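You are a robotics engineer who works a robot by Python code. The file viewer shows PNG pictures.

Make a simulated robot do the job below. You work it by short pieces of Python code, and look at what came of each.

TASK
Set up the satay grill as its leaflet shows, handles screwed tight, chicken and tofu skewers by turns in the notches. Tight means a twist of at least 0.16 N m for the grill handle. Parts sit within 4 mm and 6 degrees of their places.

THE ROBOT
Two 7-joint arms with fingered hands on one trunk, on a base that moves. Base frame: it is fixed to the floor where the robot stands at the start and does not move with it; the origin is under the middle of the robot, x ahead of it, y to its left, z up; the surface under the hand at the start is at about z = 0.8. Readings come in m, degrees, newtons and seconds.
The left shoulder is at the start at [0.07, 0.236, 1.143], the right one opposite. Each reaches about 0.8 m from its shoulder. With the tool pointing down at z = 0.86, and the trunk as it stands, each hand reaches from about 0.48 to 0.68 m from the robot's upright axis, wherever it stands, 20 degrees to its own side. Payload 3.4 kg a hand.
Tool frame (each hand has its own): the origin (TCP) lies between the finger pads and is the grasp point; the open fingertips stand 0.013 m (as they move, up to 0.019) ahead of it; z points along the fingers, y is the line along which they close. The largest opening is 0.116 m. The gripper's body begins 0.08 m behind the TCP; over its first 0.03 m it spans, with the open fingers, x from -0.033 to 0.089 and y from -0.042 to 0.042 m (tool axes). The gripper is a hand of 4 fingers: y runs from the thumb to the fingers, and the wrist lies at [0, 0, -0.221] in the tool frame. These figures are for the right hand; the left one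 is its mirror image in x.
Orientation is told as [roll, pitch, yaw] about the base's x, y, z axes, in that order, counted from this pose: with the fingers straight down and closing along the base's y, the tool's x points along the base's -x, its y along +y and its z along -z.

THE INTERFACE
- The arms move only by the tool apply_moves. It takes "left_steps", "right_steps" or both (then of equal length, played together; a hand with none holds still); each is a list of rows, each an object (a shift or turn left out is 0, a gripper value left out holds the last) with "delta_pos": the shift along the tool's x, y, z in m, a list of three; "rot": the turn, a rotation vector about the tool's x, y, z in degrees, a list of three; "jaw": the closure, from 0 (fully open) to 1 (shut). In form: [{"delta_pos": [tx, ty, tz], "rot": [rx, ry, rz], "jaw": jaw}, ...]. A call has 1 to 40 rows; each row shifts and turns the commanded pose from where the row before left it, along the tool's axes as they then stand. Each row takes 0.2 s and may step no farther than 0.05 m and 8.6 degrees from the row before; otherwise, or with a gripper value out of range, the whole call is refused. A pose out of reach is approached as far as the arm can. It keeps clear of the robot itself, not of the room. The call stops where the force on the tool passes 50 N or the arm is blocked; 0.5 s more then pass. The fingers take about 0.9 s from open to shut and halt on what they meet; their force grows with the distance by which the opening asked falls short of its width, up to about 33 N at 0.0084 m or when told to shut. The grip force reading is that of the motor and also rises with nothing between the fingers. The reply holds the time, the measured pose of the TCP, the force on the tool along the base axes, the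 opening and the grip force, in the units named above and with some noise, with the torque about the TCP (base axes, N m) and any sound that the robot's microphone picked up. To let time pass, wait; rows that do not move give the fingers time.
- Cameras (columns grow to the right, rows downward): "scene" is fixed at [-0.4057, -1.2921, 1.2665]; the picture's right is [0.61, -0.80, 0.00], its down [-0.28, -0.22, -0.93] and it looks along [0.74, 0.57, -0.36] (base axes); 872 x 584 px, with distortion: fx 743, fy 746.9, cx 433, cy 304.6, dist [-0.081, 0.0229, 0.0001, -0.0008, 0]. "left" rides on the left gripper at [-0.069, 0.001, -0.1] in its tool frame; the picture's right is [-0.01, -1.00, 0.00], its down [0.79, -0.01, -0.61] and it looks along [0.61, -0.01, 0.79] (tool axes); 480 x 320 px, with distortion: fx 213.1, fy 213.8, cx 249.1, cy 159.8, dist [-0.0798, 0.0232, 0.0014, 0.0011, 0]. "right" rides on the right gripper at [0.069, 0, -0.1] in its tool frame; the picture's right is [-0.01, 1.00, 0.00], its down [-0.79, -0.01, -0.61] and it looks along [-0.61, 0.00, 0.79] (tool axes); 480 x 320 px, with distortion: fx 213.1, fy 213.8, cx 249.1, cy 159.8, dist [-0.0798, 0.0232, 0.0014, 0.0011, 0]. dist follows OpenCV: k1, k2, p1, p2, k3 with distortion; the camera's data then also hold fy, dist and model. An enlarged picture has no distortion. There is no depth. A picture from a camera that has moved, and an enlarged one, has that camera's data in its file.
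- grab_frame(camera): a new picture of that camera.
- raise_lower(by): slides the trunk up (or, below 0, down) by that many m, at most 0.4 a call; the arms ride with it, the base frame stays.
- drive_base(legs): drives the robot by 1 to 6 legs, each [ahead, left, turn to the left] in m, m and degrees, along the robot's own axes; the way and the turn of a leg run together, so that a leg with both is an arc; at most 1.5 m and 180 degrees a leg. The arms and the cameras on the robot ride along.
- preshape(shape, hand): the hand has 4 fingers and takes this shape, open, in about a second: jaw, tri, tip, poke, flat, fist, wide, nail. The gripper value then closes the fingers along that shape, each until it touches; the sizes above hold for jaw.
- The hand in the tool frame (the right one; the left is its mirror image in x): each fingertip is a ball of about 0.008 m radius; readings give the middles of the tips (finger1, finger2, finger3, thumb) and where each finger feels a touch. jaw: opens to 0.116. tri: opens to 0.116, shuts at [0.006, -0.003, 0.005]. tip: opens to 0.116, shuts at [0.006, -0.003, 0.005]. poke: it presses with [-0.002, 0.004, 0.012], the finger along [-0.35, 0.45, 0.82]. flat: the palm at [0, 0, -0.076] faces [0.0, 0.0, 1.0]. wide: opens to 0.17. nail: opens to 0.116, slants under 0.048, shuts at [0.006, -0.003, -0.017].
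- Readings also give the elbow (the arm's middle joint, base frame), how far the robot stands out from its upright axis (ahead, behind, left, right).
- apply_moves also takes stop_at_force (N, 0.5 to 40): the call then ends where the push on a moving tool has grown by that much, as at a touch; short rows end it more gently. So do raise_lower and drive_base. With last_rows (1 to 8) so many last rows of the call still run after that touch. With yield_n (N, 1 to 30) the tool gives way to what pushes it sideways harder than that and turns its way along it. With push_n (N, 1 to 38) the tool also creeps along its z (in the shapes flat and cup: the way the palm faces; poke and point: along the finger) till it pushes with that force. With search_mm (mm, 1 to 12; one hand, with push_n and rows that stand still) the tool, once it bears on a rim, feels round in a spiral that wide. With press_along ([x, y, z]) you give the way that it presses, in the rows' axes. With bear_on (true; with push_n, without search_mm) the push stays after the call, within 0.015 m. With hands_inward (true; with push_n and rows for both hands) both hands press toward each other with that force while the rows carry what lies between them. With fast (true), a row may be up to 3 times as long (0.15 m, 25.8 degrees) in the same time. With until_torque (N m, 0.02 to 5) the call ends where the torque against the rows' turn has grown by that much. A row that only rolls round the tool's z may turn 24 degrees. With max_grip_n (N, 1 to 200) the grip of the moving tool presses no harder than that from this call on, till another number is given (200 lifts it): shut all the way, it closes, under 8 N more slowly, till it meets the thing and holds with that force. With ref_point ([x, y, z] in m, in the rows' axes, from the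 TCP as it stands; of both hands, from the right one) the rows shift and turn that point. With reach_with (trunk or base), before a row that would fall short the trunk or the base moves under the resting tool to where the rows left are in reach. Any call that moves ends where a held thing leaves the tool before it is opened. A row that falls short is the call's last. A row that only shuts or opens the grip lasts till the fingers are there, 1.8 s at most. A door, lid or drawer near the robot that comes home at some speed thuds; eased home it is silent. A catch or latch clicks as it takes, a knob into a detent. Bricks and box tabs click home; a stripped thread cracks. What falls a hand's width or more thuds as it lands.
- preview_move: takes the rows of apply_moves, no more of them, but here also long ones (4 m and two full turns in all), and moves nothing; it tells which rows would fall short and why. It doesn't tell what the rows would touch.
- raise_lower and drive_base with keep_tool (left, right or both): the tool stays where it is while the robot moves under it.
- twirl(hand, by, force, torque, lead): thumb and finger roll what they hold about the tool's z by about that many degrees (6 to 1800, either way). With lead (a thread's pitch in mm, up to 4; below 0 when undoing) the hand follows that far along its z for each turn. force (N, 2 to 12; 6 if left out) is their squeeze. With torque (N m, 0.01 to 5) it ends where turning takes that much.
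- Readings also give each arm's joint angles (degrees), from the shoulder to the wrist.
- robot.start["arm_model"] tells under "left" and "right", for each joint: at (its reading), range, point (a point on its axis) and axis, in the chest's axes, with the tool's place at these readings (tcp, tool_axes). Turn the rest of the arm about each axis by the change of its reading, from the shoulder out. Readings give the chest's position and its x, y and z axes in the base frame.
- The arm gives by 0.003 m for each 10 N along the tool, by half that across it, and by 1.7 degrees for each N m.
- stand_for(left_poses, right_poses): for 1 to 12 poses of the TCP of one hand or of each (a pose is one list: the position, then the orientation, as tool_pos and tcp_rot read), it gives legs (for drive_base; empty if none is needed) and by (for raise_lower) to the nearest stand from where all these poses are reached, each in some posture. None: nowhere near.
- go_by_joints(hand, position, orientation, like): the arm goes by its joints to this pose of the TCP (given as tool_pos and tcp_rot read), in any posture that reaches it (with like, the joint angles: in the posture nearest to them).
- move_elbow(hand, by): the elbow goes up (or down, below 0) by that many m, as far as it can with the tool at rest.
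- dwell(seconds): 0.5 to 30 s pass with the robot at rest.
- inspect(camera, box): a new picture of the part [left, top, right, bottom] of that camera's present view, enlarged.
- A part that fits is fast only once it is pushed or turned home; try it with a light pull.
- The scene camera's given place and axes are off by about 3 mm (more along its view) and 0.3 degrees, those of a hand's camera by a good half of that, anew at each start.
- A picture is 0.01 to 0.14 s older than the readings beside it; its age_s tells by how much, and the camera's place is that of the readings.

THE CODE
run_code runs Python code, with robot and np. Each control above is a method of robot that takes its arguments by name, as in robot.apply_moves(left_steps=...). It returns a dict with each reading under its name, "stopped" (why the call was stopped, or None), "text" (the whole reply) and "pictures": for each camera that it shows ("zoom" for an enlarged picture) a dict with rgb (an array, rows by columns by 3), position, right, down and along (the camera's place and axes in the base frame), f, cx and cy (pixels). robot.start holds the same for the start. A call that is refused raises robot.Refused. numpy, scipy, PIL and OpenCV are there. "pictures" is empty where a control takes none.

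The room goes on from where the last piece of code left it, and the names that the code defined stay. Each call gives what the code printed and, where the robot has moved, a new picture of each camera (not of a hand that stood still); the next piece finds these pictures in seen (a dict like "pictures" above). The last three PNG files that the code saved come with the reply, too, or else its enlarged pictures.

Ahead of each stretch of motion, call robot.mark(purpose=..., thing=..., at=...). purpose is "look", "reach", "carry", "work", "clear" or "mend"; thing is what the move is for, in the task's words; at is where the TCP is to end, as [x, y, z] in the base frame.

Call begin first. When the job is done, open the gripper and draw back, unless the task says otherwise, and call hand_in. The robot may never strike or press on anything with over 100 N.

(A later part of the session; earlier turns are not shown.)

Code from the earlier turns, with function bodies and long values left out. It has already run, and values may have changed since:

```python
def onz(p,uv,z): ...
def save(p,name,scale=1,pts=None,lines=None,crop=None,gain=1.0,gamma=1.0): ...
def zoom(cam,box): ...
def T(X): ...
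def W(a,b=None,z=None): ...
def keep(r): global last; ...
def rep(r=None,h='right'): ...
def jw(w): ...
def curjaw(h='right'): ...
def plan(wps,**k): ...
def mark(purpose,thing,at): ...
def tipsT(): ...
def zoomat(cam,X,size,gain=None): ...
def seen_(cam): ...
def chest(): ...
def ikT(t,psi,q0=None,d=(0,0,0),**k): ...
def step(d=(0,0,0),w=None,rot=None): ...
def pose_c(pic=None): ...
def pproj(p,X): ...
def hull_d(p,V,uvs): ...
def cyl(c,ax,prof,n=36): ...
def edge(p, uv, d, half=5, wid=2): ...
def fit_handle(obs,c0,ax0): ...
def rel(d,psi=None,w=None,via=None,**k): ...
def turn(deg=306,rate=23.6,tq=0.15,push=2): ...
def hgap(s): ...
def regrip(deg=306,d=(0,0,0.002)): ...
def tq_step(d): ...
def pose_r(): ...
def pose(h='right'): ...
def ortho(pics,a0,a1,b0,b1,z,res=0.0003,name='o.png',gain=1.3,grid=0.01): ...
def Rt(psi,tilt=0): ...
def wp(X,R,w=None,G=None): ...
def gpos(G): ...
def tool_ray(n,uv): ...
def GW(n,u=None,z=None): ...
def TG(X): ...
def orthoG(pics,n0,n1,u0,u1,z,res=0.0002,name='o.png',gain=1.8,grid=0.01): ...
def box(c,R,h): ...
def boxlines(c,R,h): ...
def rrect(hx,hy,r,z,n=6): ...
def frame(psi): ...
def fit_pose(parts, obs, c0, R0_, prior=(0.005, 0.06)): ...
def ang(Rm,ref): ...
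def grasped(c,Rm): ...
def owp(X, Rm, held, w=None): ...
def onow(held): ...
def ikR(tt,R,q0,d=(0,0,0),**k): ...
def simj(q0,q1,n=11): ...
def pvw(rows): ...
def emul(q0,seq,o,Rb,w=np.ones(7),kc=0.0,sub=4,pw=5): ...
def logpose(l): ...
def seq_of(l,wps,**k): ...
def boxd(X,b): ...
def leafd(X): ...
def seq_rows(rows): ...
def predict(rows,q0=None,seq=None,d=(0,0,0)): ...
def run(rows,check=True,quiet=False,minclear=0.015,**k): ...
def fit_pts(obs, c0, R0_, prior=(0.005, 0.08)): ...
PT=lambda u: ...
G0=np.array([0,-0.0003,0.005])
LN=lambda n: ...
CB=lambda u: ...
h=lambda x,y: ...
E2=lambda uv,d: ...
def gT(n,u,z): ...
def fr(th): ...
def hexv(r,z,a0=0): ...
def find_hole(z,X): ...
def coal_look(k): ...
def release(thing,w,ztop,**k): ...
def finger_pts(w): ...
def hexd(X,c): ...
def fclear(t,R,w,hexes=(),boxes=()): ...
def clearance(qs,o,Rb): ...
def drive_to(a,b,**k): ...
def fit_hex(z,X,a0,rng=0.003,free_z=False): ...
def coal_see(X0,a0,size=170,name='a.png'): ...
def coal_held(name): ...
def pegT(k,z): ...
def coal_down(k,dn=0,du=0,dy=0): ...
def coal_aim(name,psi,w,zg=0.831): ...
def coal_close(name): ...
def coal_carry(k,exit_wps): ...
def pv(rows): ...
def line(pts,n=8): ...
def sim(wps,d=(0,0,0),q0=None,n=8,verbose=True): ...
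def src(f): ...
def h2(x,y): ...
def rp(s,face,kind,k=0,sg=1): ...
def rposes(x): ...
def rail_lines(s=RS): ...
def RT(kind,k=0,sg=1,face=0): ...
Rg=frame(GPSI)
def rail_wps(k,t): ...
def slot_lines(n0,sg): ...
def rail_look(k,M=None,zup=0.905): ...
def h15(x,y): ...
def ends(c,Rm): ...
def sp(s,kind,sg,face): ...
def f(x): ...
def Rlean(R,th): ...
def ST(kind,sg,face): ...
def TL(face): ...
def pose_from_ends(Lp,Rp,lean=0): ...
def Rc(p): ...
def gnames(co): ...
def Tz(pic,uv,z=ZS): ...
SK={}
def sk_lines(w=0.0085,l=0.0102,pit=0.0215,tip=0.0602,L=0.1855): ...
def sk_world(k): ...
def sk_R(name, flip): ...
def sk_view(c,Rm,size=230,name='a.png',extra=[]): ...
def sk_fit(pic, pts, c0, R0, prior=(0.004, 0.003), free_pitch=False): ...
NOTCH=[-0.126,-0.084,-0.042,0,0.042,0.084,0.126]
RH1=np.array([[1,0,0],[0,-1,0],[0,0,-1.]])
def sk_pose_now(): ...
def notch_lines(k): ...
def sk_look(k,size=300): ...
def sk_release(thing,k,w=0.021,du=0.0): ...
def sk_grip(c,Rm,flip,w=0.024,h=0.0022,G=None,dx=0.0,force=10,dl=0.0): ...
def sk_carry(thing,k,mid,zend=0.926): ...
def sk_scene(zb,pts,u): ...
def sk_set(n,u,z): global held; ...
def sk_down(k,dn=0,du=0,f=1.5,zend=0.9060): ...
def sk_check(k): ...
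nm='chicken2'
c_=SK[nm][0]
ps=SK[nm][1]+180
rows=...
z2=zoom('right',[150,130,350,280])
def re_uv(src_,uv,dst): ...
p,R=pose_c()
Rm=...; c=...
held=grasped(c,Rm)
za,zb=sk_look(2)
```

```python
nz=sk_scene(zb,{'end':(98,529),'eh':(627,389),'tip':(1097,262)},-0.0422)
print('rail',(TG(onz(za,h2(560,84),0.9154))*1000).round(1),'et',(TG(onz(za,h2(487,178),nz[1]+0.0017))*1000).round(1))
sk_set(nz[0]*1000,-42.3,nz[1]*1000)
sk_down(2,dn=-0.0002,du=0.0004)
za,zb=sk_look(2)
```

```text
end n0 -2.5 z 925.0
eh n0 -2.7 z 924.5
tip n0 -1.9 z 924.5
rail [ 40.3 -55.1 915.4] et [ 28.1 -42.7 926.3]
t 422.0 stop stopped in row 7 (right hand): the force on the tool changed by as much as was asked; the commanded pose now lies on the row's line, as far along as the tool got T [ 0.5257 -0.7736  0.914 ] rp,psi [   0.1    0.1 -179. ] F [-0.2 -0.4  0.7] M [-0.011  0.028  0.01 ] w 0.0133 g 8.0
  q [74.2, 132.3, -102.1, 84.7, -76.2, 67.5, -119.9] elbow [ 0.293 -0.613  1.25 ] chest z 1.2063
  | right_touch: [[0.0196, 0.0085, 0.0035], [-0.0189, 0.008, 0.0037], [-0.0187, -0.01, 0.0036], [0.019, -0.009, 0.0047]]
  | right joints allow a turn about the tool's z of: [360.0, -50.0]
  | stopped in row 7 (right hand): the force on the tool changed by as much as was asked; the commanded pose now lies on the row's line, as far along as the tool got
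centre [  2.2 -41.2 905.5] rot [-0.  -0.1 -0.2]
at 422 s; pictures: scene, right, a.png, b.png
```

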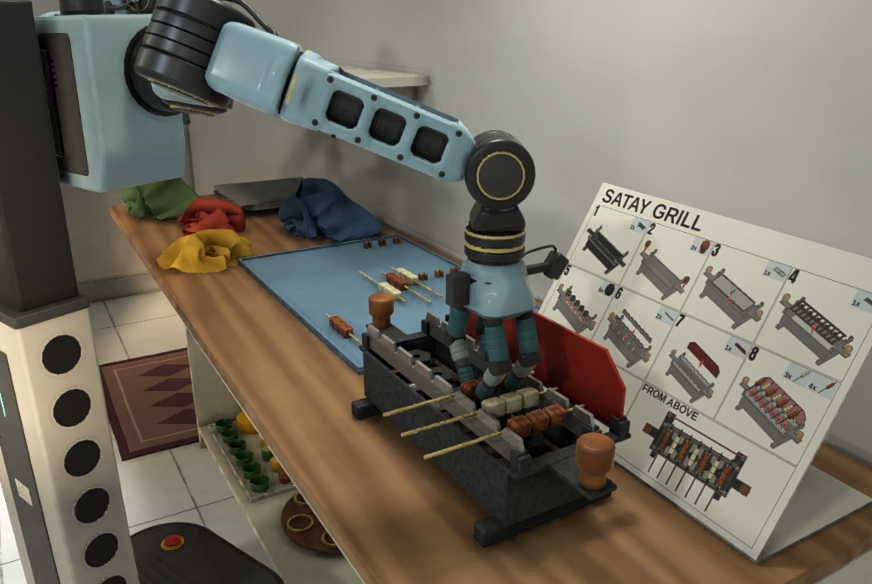

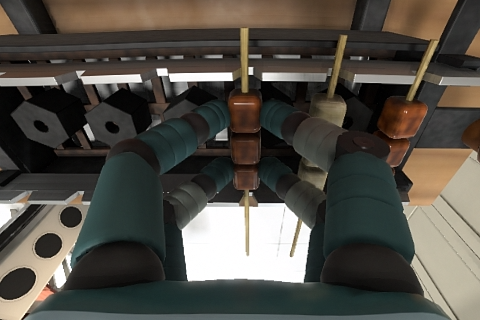

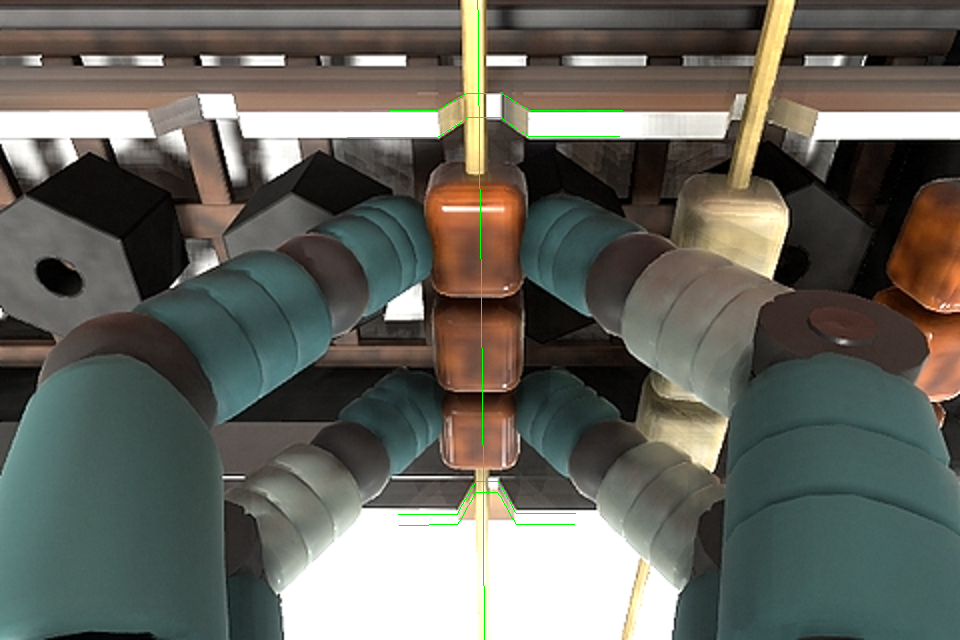

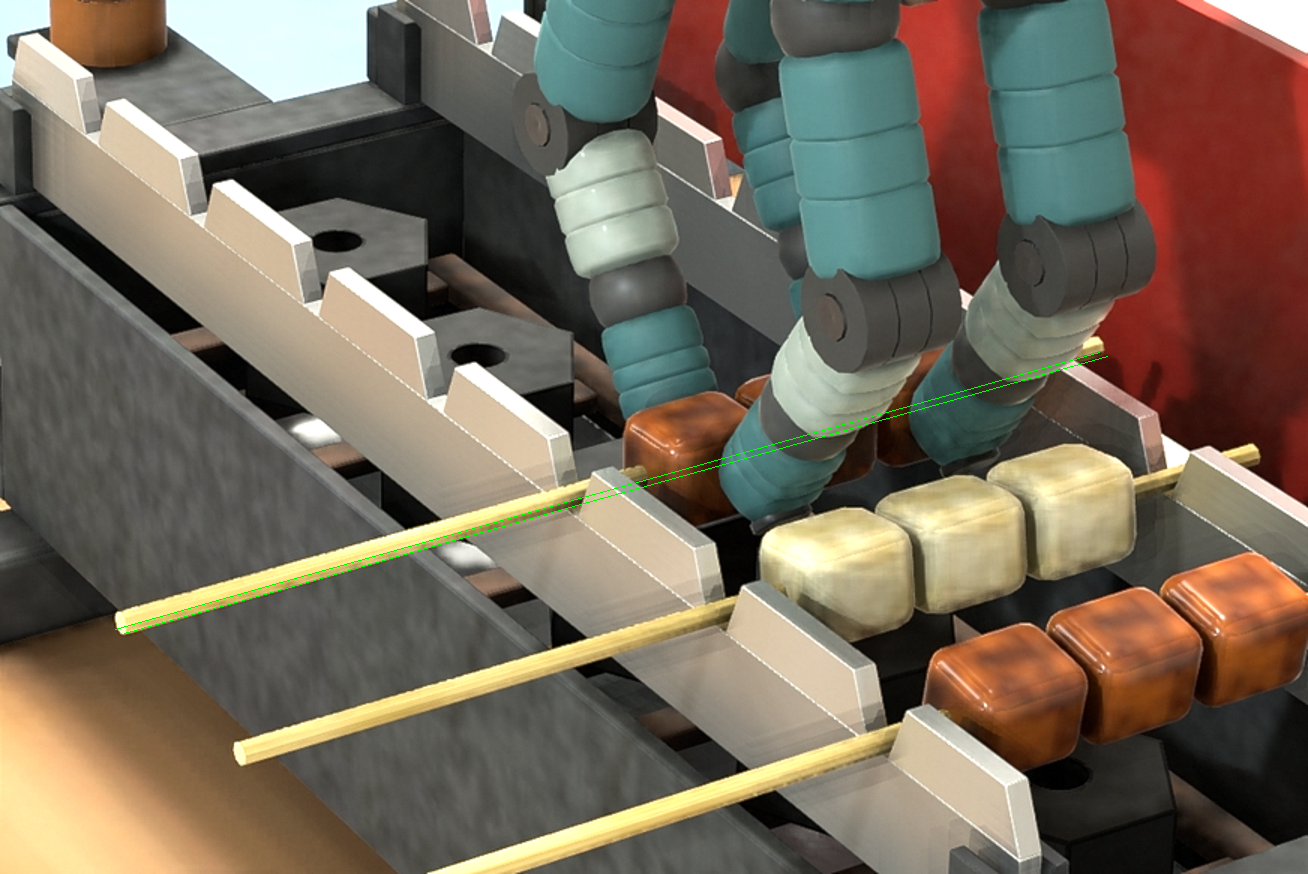

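```python
sk_release('chicken skewer',2,w=0.020)
za,zb=sk_check(2)
```

```text
at 424 s; pictures: scene, right, a.png, b.png
```

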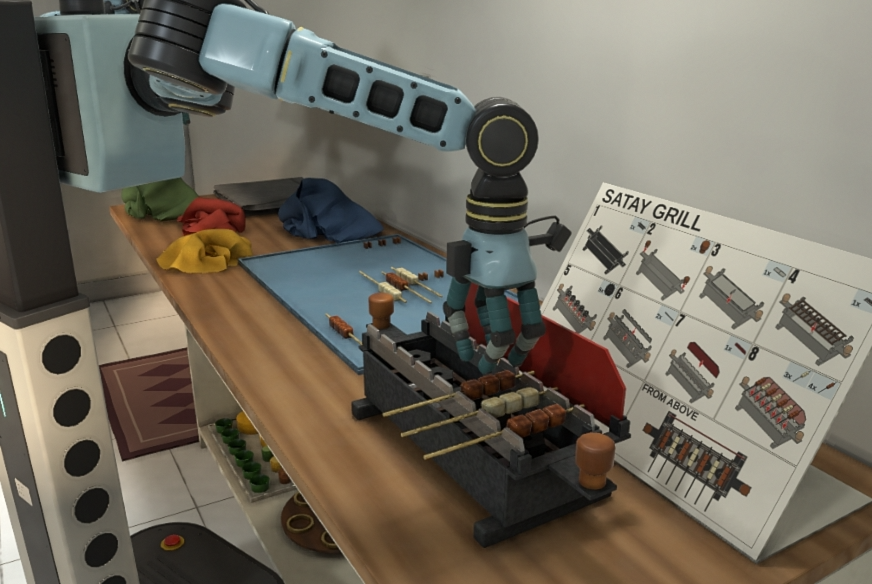

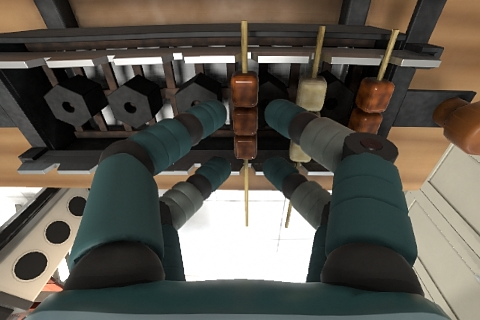

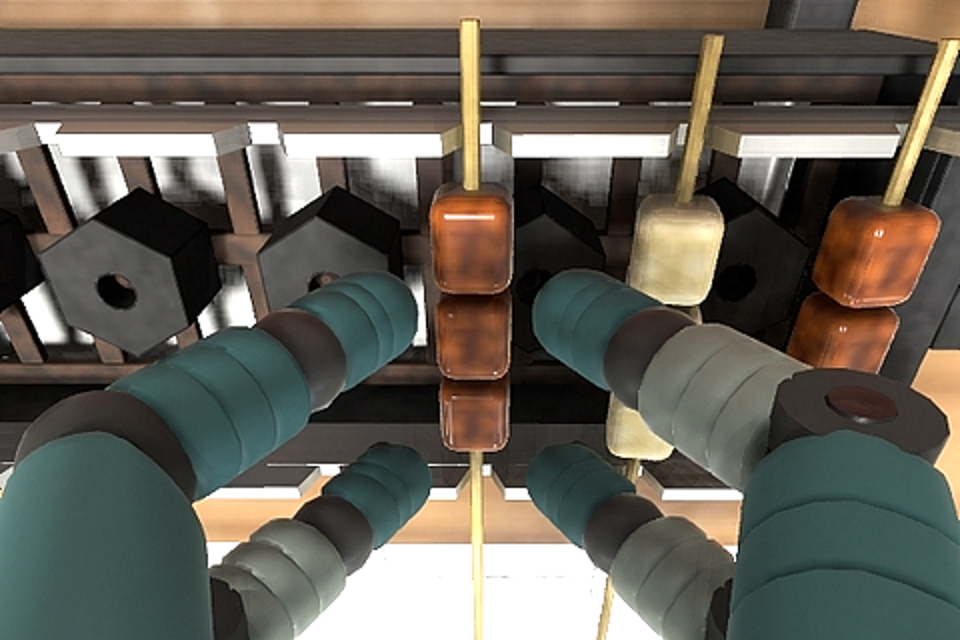

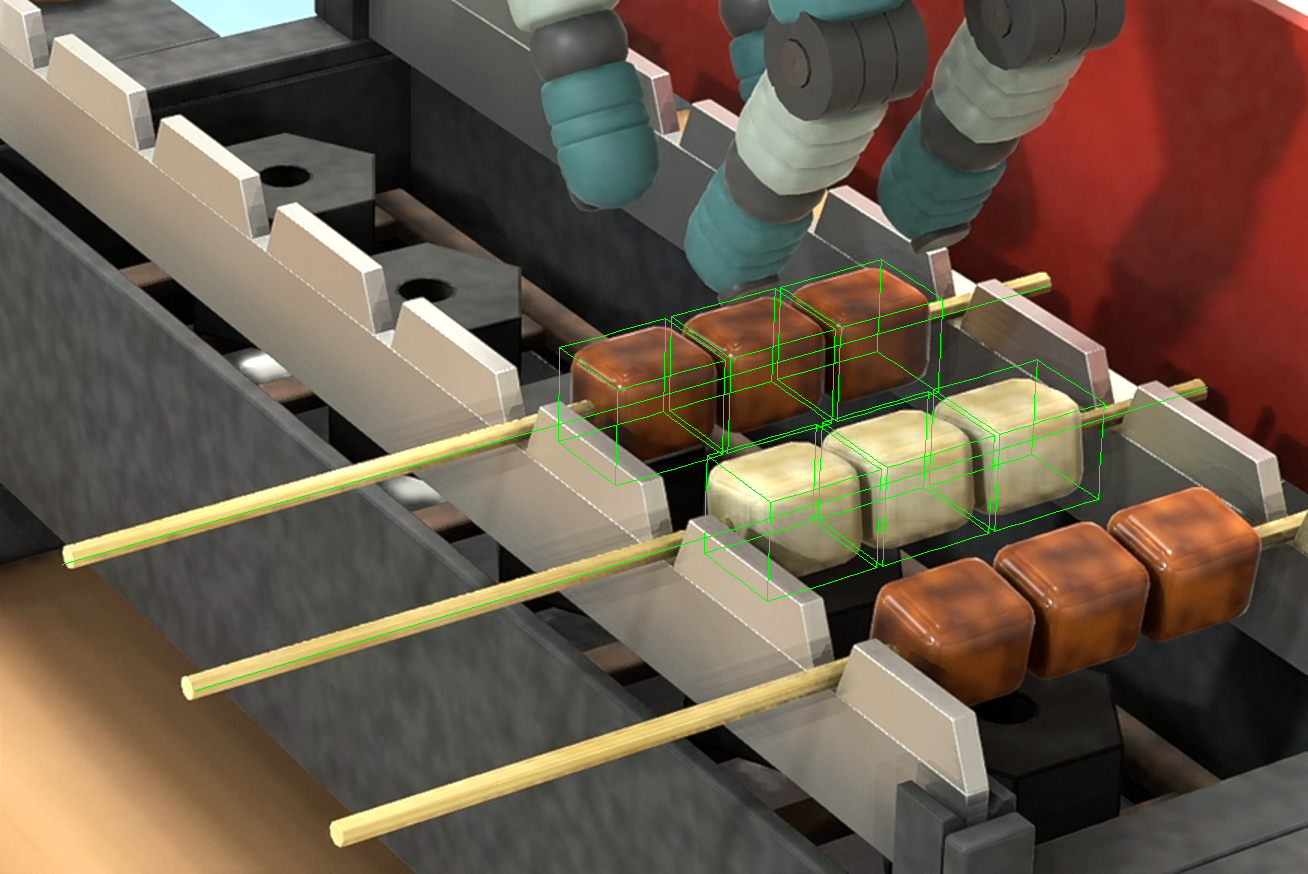

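```python
nm='tofu1';c_=SK[nm][0];ps=SK[nm][1]+180
mark('reach','tofu skewer',(c_[0]-0.006,c_[1]-0.003,0.824))
rows=plan([((0.532,-0.745,0.99),178,0.023),((0.635,-0.53,0.998),140,0.026),((0.662,-0.33,0.92),102,0.026),wp((c_[0]-0.004,c_[1]-0.008,0.868),ps,0.026,G0),wp((c_[0]-0.0035,c_[1]-0.003,0.843),ps,0.026,G0)],blend=0.025)
run(rows)
za=zoom('right',[60,0,435,250]);save(za,'a.png',2,lines=sk_world(nm)+sk_world('chicken3'),gain=1.3)
```

```text
pred q [45, 64, -65, 114, -113, 84, 70] elbow [ 0.541 -0.52   1.115] err 0.0 clear {'shield': (0.07, 'cam'), 'table': (0.075, 'palm'), 'rails': (0.107, 'palm')}
t 428.6 stop None T [ 0.669  -0.244   0.8452] rp,psi [ 0.   0.5 90.5] F [-0.2 -0.5  0.4] M [-0.009 -0.004  0.   ] w 0.0247 g 0.1
  q [46.3, 63.7, -66.5, 114.5, -113.7, 83.0, 70.5] elbow [ 0.543 -0.516  1.118] chest z 1.2096
  | right joints allow a turn about the tool's z of: [100.0, -240.0]
at 429 s; pictures: scene, right, a.png
```

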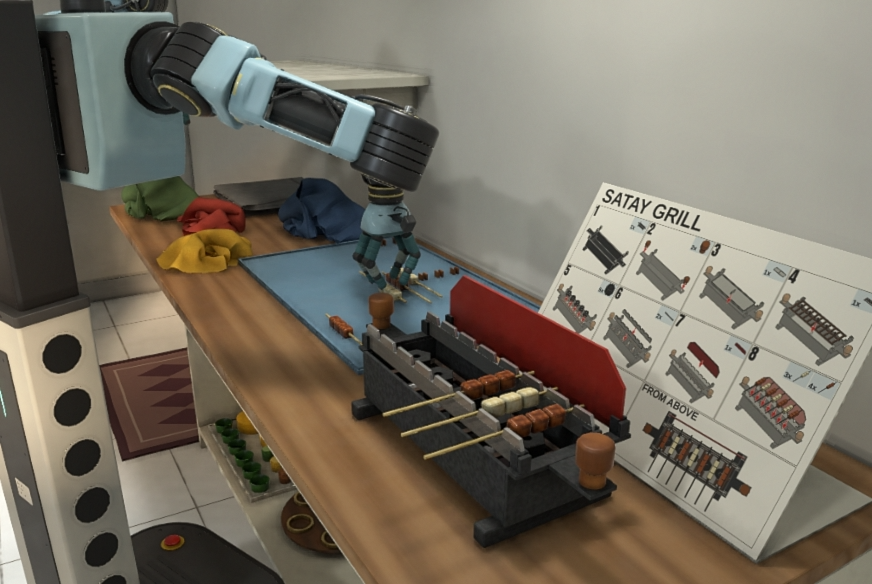

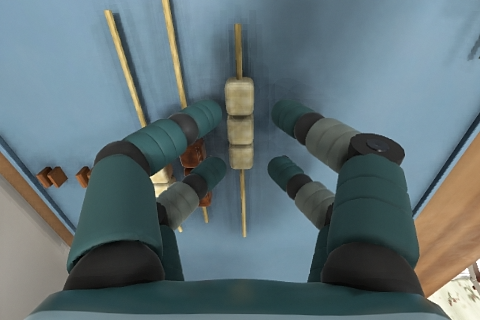

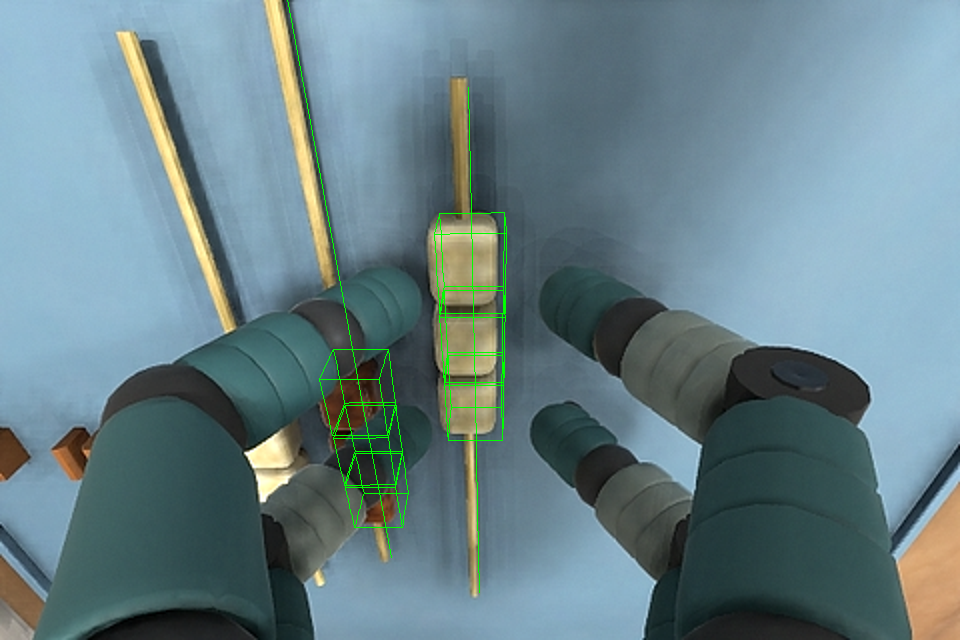

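```python
c,Rm=sk_fit(za,{'tip':(459,77),'et':(463,219),'end':(474,597)},W(c_),frame(SK[nm][1]))
print([k for k in last if k.startswith('right')])
print('chicken3 stick',T(onz(za,h2(274,0),T(c)[2])).round(4),T(onz(za,h2(327,285),T(c)[2])).round(4),T(onz(za,h2(386,561),T(c)[2]+0.0017)).round(4))
pc,Rcm=pose_c()
for k in last:
    if k.startswith('right') and 'tip' in k: print(k,last[k])
```

```text
res [ 0.   0.4  0.  -0.5  0.   0.1] centre [ 0.6754 -0.2451  0.8195] yaw -89.88 pitch 0.01 off from G0 [  5.4  -0.2 -21.6]
['right_tool_pos', 'right_tcp_rot', 'right_contact_force', 'right_ft_torque', 'right_grip_width', 'right_gripper_force', 'right_shape', 'right_fingertips', 'right_joint angles', 'right_elbow', "right joints allow a turn about the tool's z of"]
chicken3 stick [ 0.7112 -0.3178  0.8195] [ 0.7119 -0.2594  0.8195] [ 0.7097 -0.1446  0.8212]
right_fingertips [[0.0191, 0.0205, 0.0048], [-0.0187, 0.0206, 0.0052], [-0.019, -0.0202, 0.004], [0.0185, -0.021, 0.0054]]
at 429 s; pictures: none, as the robot has not moved
```

```python
rows=rel((0.0025,-0.002,-0.0125),psi=90.2,via=(0.0024,-0.002,-0.004),v=0.005,acc=0.004,vend=0.002,blend=0.002)
run(rows,stop_at_force=2,quiet=True);rep()
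za=zoom('right',[60,0,435,250]);save(za,'a.png',2,gain=1.3)
zb=zoomat('scene',W((0.69,-0.23,0.825)),80);save(zb,'b.png',1.2,gain=1.3)
```

```text
t 429.9 stop None T [ 0.6707 -0.2489  0.8322] rp,psi [-0.2  0.1 90.5] F [ 0.  -0.5 -0.3] M [ 0.011  0.026 -0.02 ] w 0.0247 g 0.1
  q [44.9, 63.9, -67.0, 113.3, -114.8, 80.5, 69.5] elbow [ 0.54  -0.52   1.115] chest z 1.2096
  | right joints allow a turn about the tool's z of: [100.0, -240.0]
at 430 s; pictures: scene, right, a.png, b.png
```

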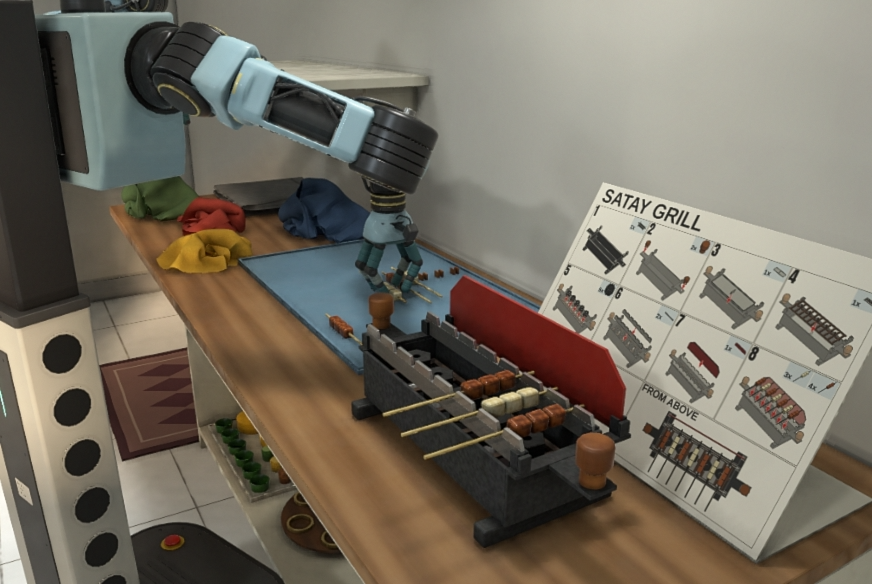

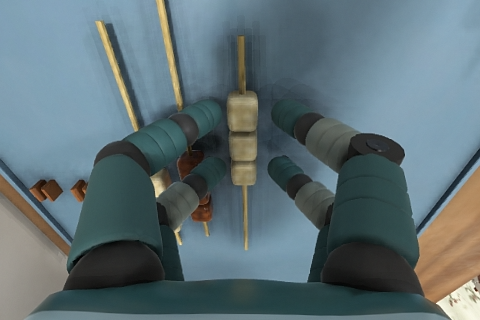

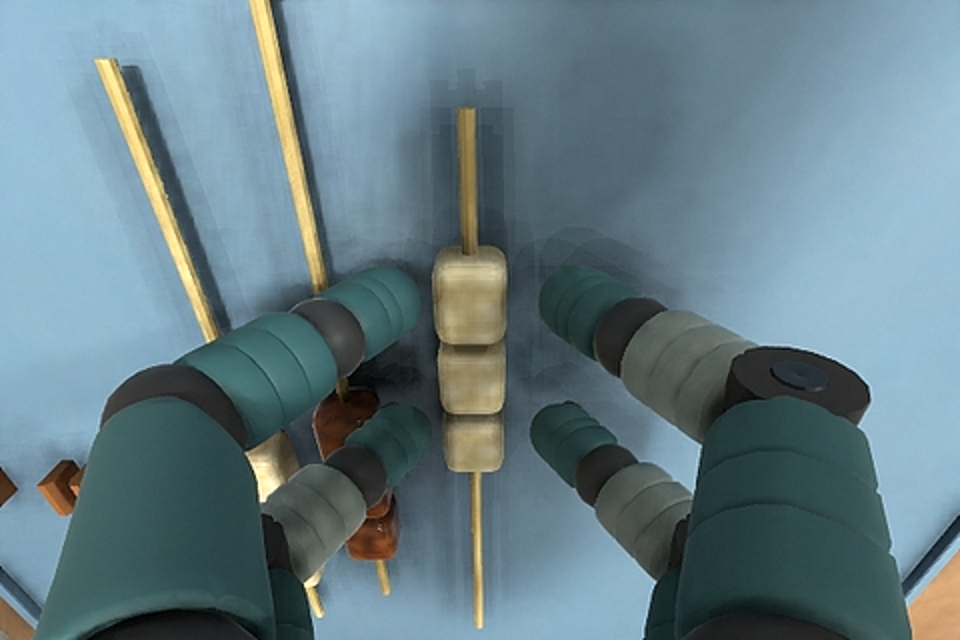

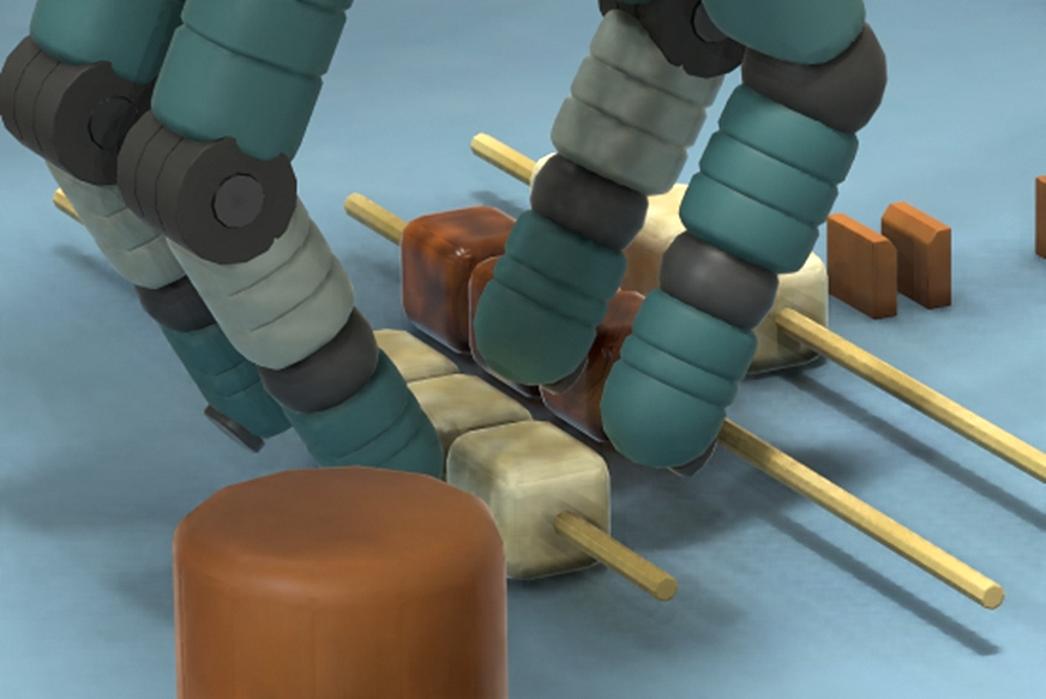

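```python
c,Rm=sk_fit(za,{'tip':(467,108),'et':(470,255),'end':(479,628)},c,Rm)
p,R=pose();zg=T(p+R@G0)[2];print(zg)
rows=rel((-0.0048,0.0,0.8195-zg),psi=90.2,v=0.003,acc=0.002,vend=0.0015)
run(rows,stop_at_force=2,quiet=True,check=False);rep()
z0=zoom('right',[60,0,435,250]);save(z0,'b.png',2,gain=1.3)
p,R=pose();print(T(p+R@G0));assert T(p+R@G0)[2]<0.8215
run([{'jaw':jw(0.018)},{'jaw':1.0},{'jaw':1.0}],check=False,max_grip_n=8,quiet=True)
if last['right_gripper_force']<6: run([{'jaw':1.0},{}],check=False,quiet=True)
rep();za=zoom('right',[60,0,435,250]);save(za,'a.png',2,gain=1.3)
zb=zoomat('scene',W((0.69,-0.23,0.825)),80);save(zb,'c.png',1.2,gain=1.3)
```

```text
res [-0.1  0.3  0.1 -0.5 -0.   0.3] centre [ 0.6741 -0.2442  0.8187] yaw -89.86 pitch 0.04 off from G0 [ 3.4  3.9 -8.8]
0.8273207417082912
t 431.4 stop None T [ 0.6656 -0.2473  0.8246] rp,psi [ 0.3 -0.1 89.9] F [ 0.1  0.4 -0.6] M [ 0.008 -0.018  0.   ] w 0.0247 g 0.1
  q [44.0, 63.6, -67.4, 113.1, -115.2, 79.7, 70.3] elbow [ 0.542 -0.522  1.111] chest z 1.2096
  | right joints allow a turn about the tool's z of: [100.0, -240.0]
[ 0.6665 -0.2464  0.8203]
t 432.5 stop None T [ 0.6655 -0.2473  0.8245] rp,psi [ 0.3 -0.1 90. ] F [ 0.3  0.  -0.3] M [0.024 0.021 0.01 ] w 0.0169 g 7.6
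  q [44.0, 63.6, -67.4, 113.1, -115.2, 79.7, 70.3] elbow [ 0.542 -0.522  1.111] chest z 1.2096
  | right_touch: [[0.0193, 0.0094, 0.004], [-0.0187, 0.0081, 0.0034], [-0.0187, -0.0094, 0.0044], [0.0191, -0.0073, 0.0043]]
  | right joints allow a turn about the tool's z of: [100.0, -240.0]
at 433 s; pictures: scene, right, b.png, a.png, c.png
```

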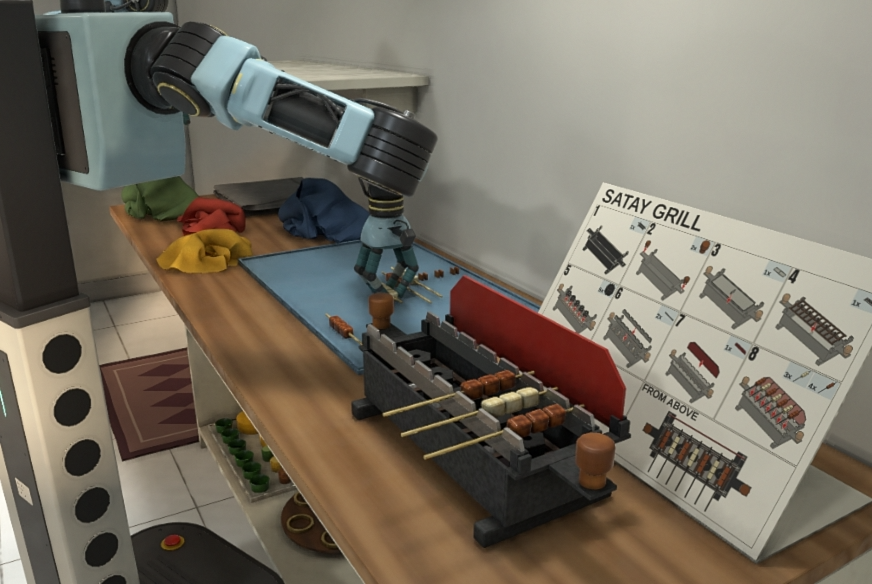

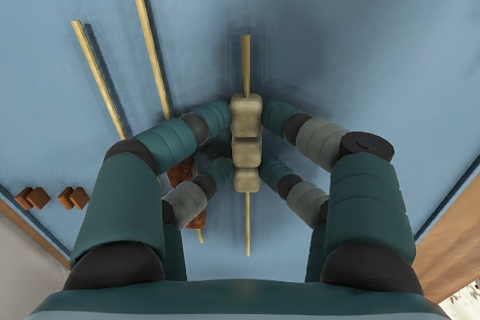

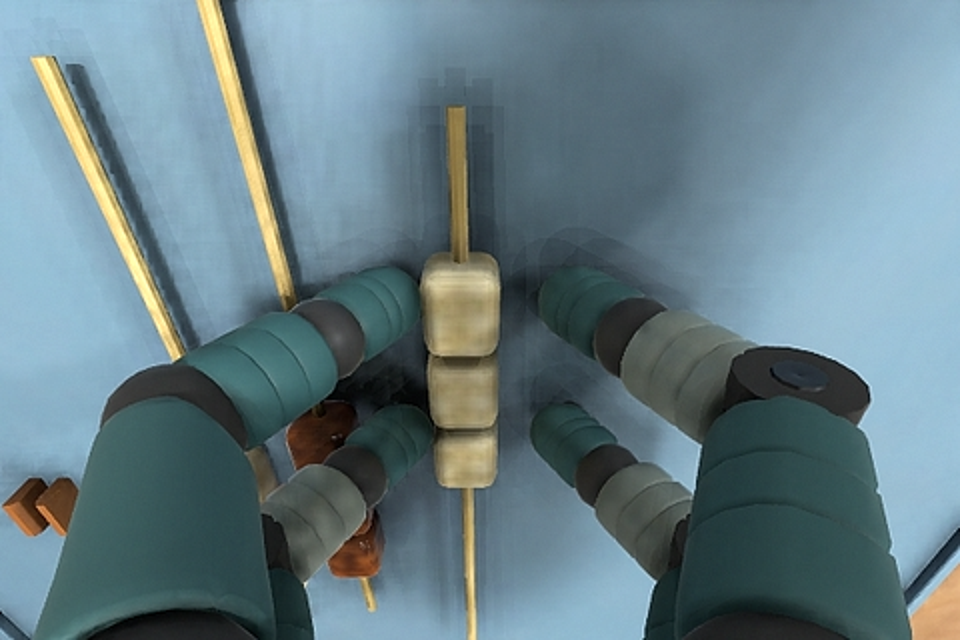

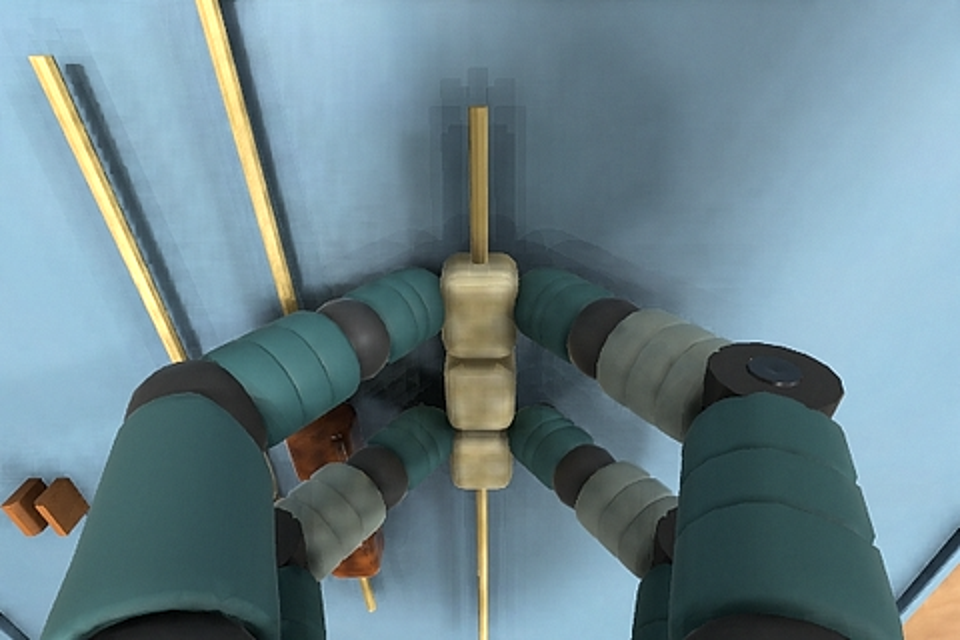

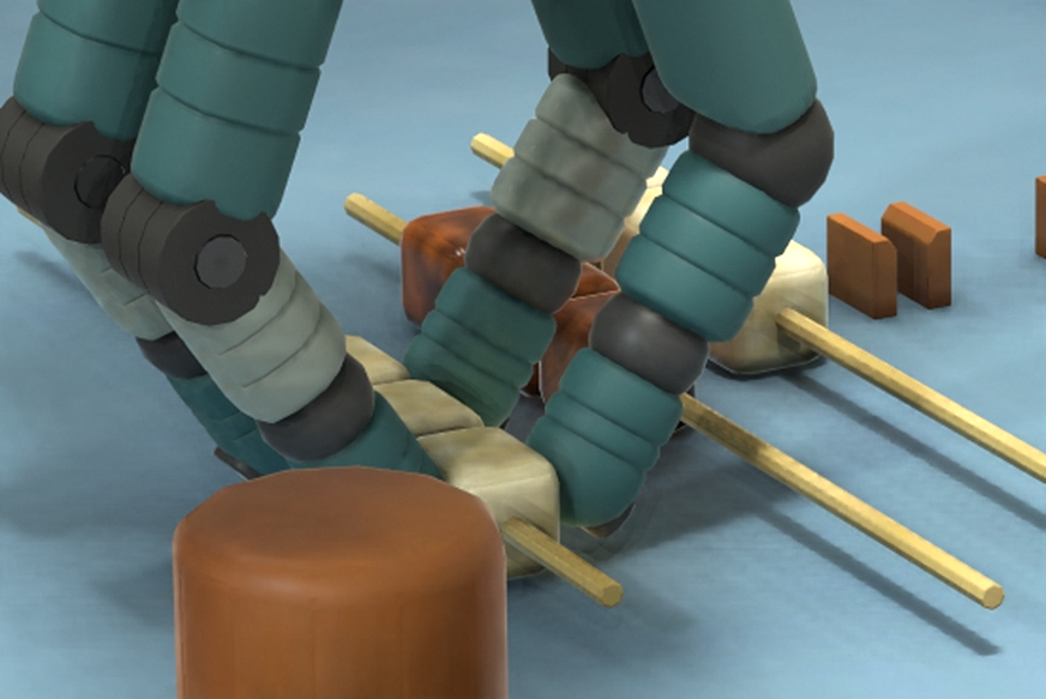

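```python
p,R=pose_c()
c,Rm=sk_fit(za,{'tip':(478,108),'et':(479,264),'stick':(483,639)},p+R@[-0.003,0.0003,0.008],R@RH1,prior=(0.001,0.003))
held=grasped(c,Rm);print(held[0]);held[0][2]=0.008
sk_carry('tofu skewer',3,[owp((0.66,-0.30,0.90),frame(-75),held),owp((0.645,-0.42,0.97),frame(-42),held),owp((0.615,-0.54,0.992),frame(-12),held)])
za,zb=sk_look(3)
```

```text
res [ 0.1  0.6  0.4 -1.  -0.4] centre [ 0.6682 -0.2422  0.8188] yaw -90.45 pitch -0.24 off from G0 [ 1.2  3.3 -2.3]
[-0.0033 -0.0015  0.0073]
skewer clearance 0.014 20
pred q [68, 136, -98, 96, -76, 66, -113] elbow [ 0.276 -0.601  1.273] err 0.0 clear {'shield': (0.051, 'cam'), 'table': (0.064, 'palm'), 'rails': (0.087, 'palm')}
t 437.6 stop None T [ 0.5279 -0.7363  0.9335] rp,psi [   0.1   -0.1 -179.2] F [-0.3 -0.  -1.8] M [0.005 0.013 0.02 ] w 0.0168 g 8.2
  q [68.5, 136.5, -97.2, 95.8, -75.9, 67.0, -113.0] elbow [ 0.275 -0.605  1.267] chest z 1.2067
  | right_touch: [[0.0189, 0.0087, 0.004], [-0.0193, 0.0082, 0.0045], [-0.0187, -0.0089, 0.0036], [0.0185, -0.0081, 0.0045]]
  | right joints allow a turn about the tool's z of: [360.0, -60.0]
centre [  2.1  -3.3 925.2] rot [-0.1  0.1 -0.1]
at 438 s; pictures: scene, right, a.png, b.png
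```

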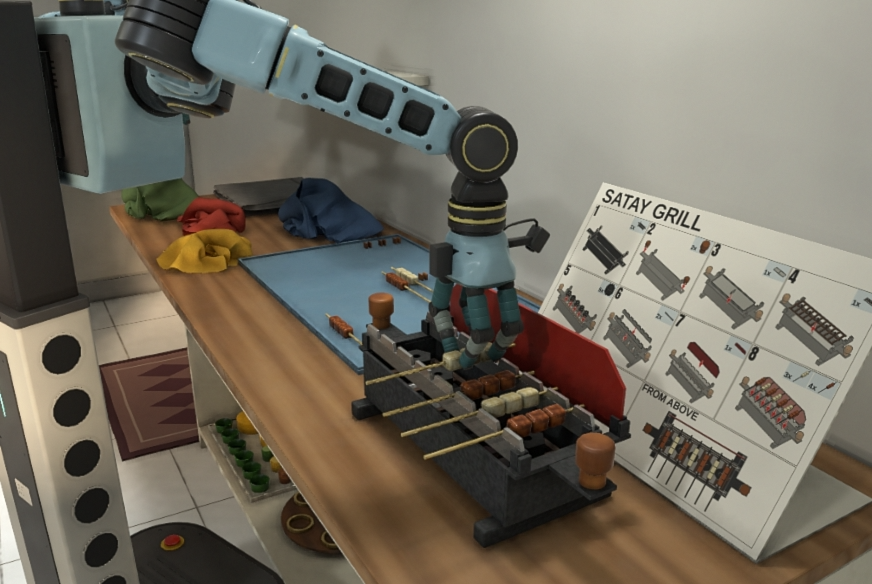

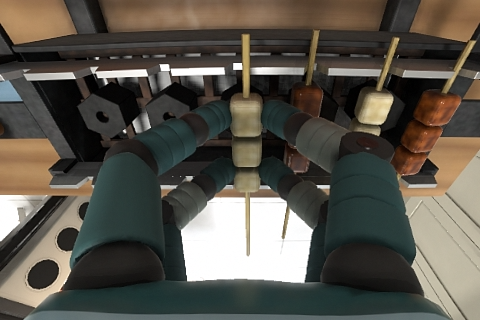

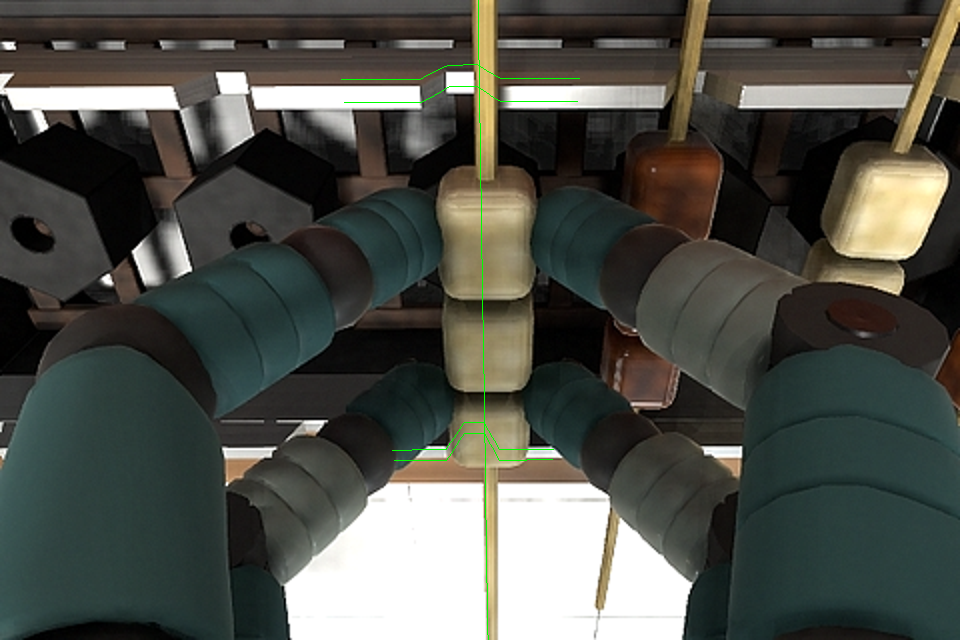

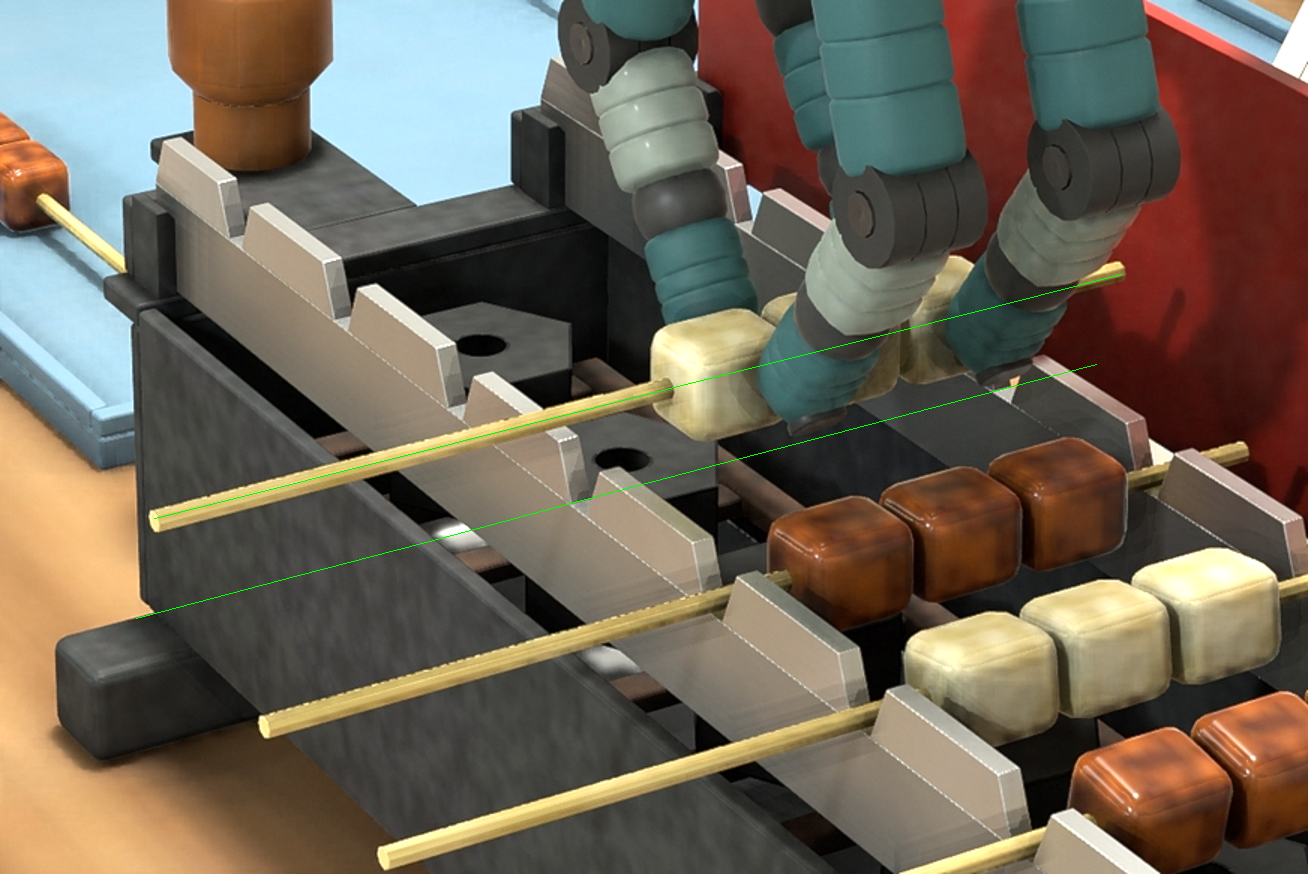

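```python
nz=sk_scene(zb,{'end':(156,520),'eh':(667,389),'tip':(1122,272)},-0.0041)
print('rail',(TG(onz(za,h2(560,108),0.9154))*1000).round(1),'et',(TG(onz(za,h2(486,180),nz[1]+0.0017))*1000).round(1))
sk_set(nz[0]*1000,-4.1,nz[1]*1000)
def sk_mid(k,dn=0,du=0,z=0.9135):
    rows=plan([owp(gT(dn,NOTCH[k]+du,0.9195),Rg,held),owp(gT(dn,NOTCH[k]+du,z),Rg,held)],v=0.004,acc=0.003,vend=0.002,blend=0.002)
    run(rows,check=False,stop_at_force=1.5,quiet=True)
sk_mid(3,dn=0.0004,du=-0.0005)
za,zb=sk_look(3)
```

```text
end n0 1.9 z 925.8
eh n0 1.4 z 925.9
tip n0 1.6 z 926.1
rail [ 40.4 -17.  915.4] et [ 32.4  -4.3 927.6]
centre [ -0.6   1.6 914.4] rot [ 0.4 -0.1 -0.2]
at 439 s; pictures: scene, right, a.png, b.png
```

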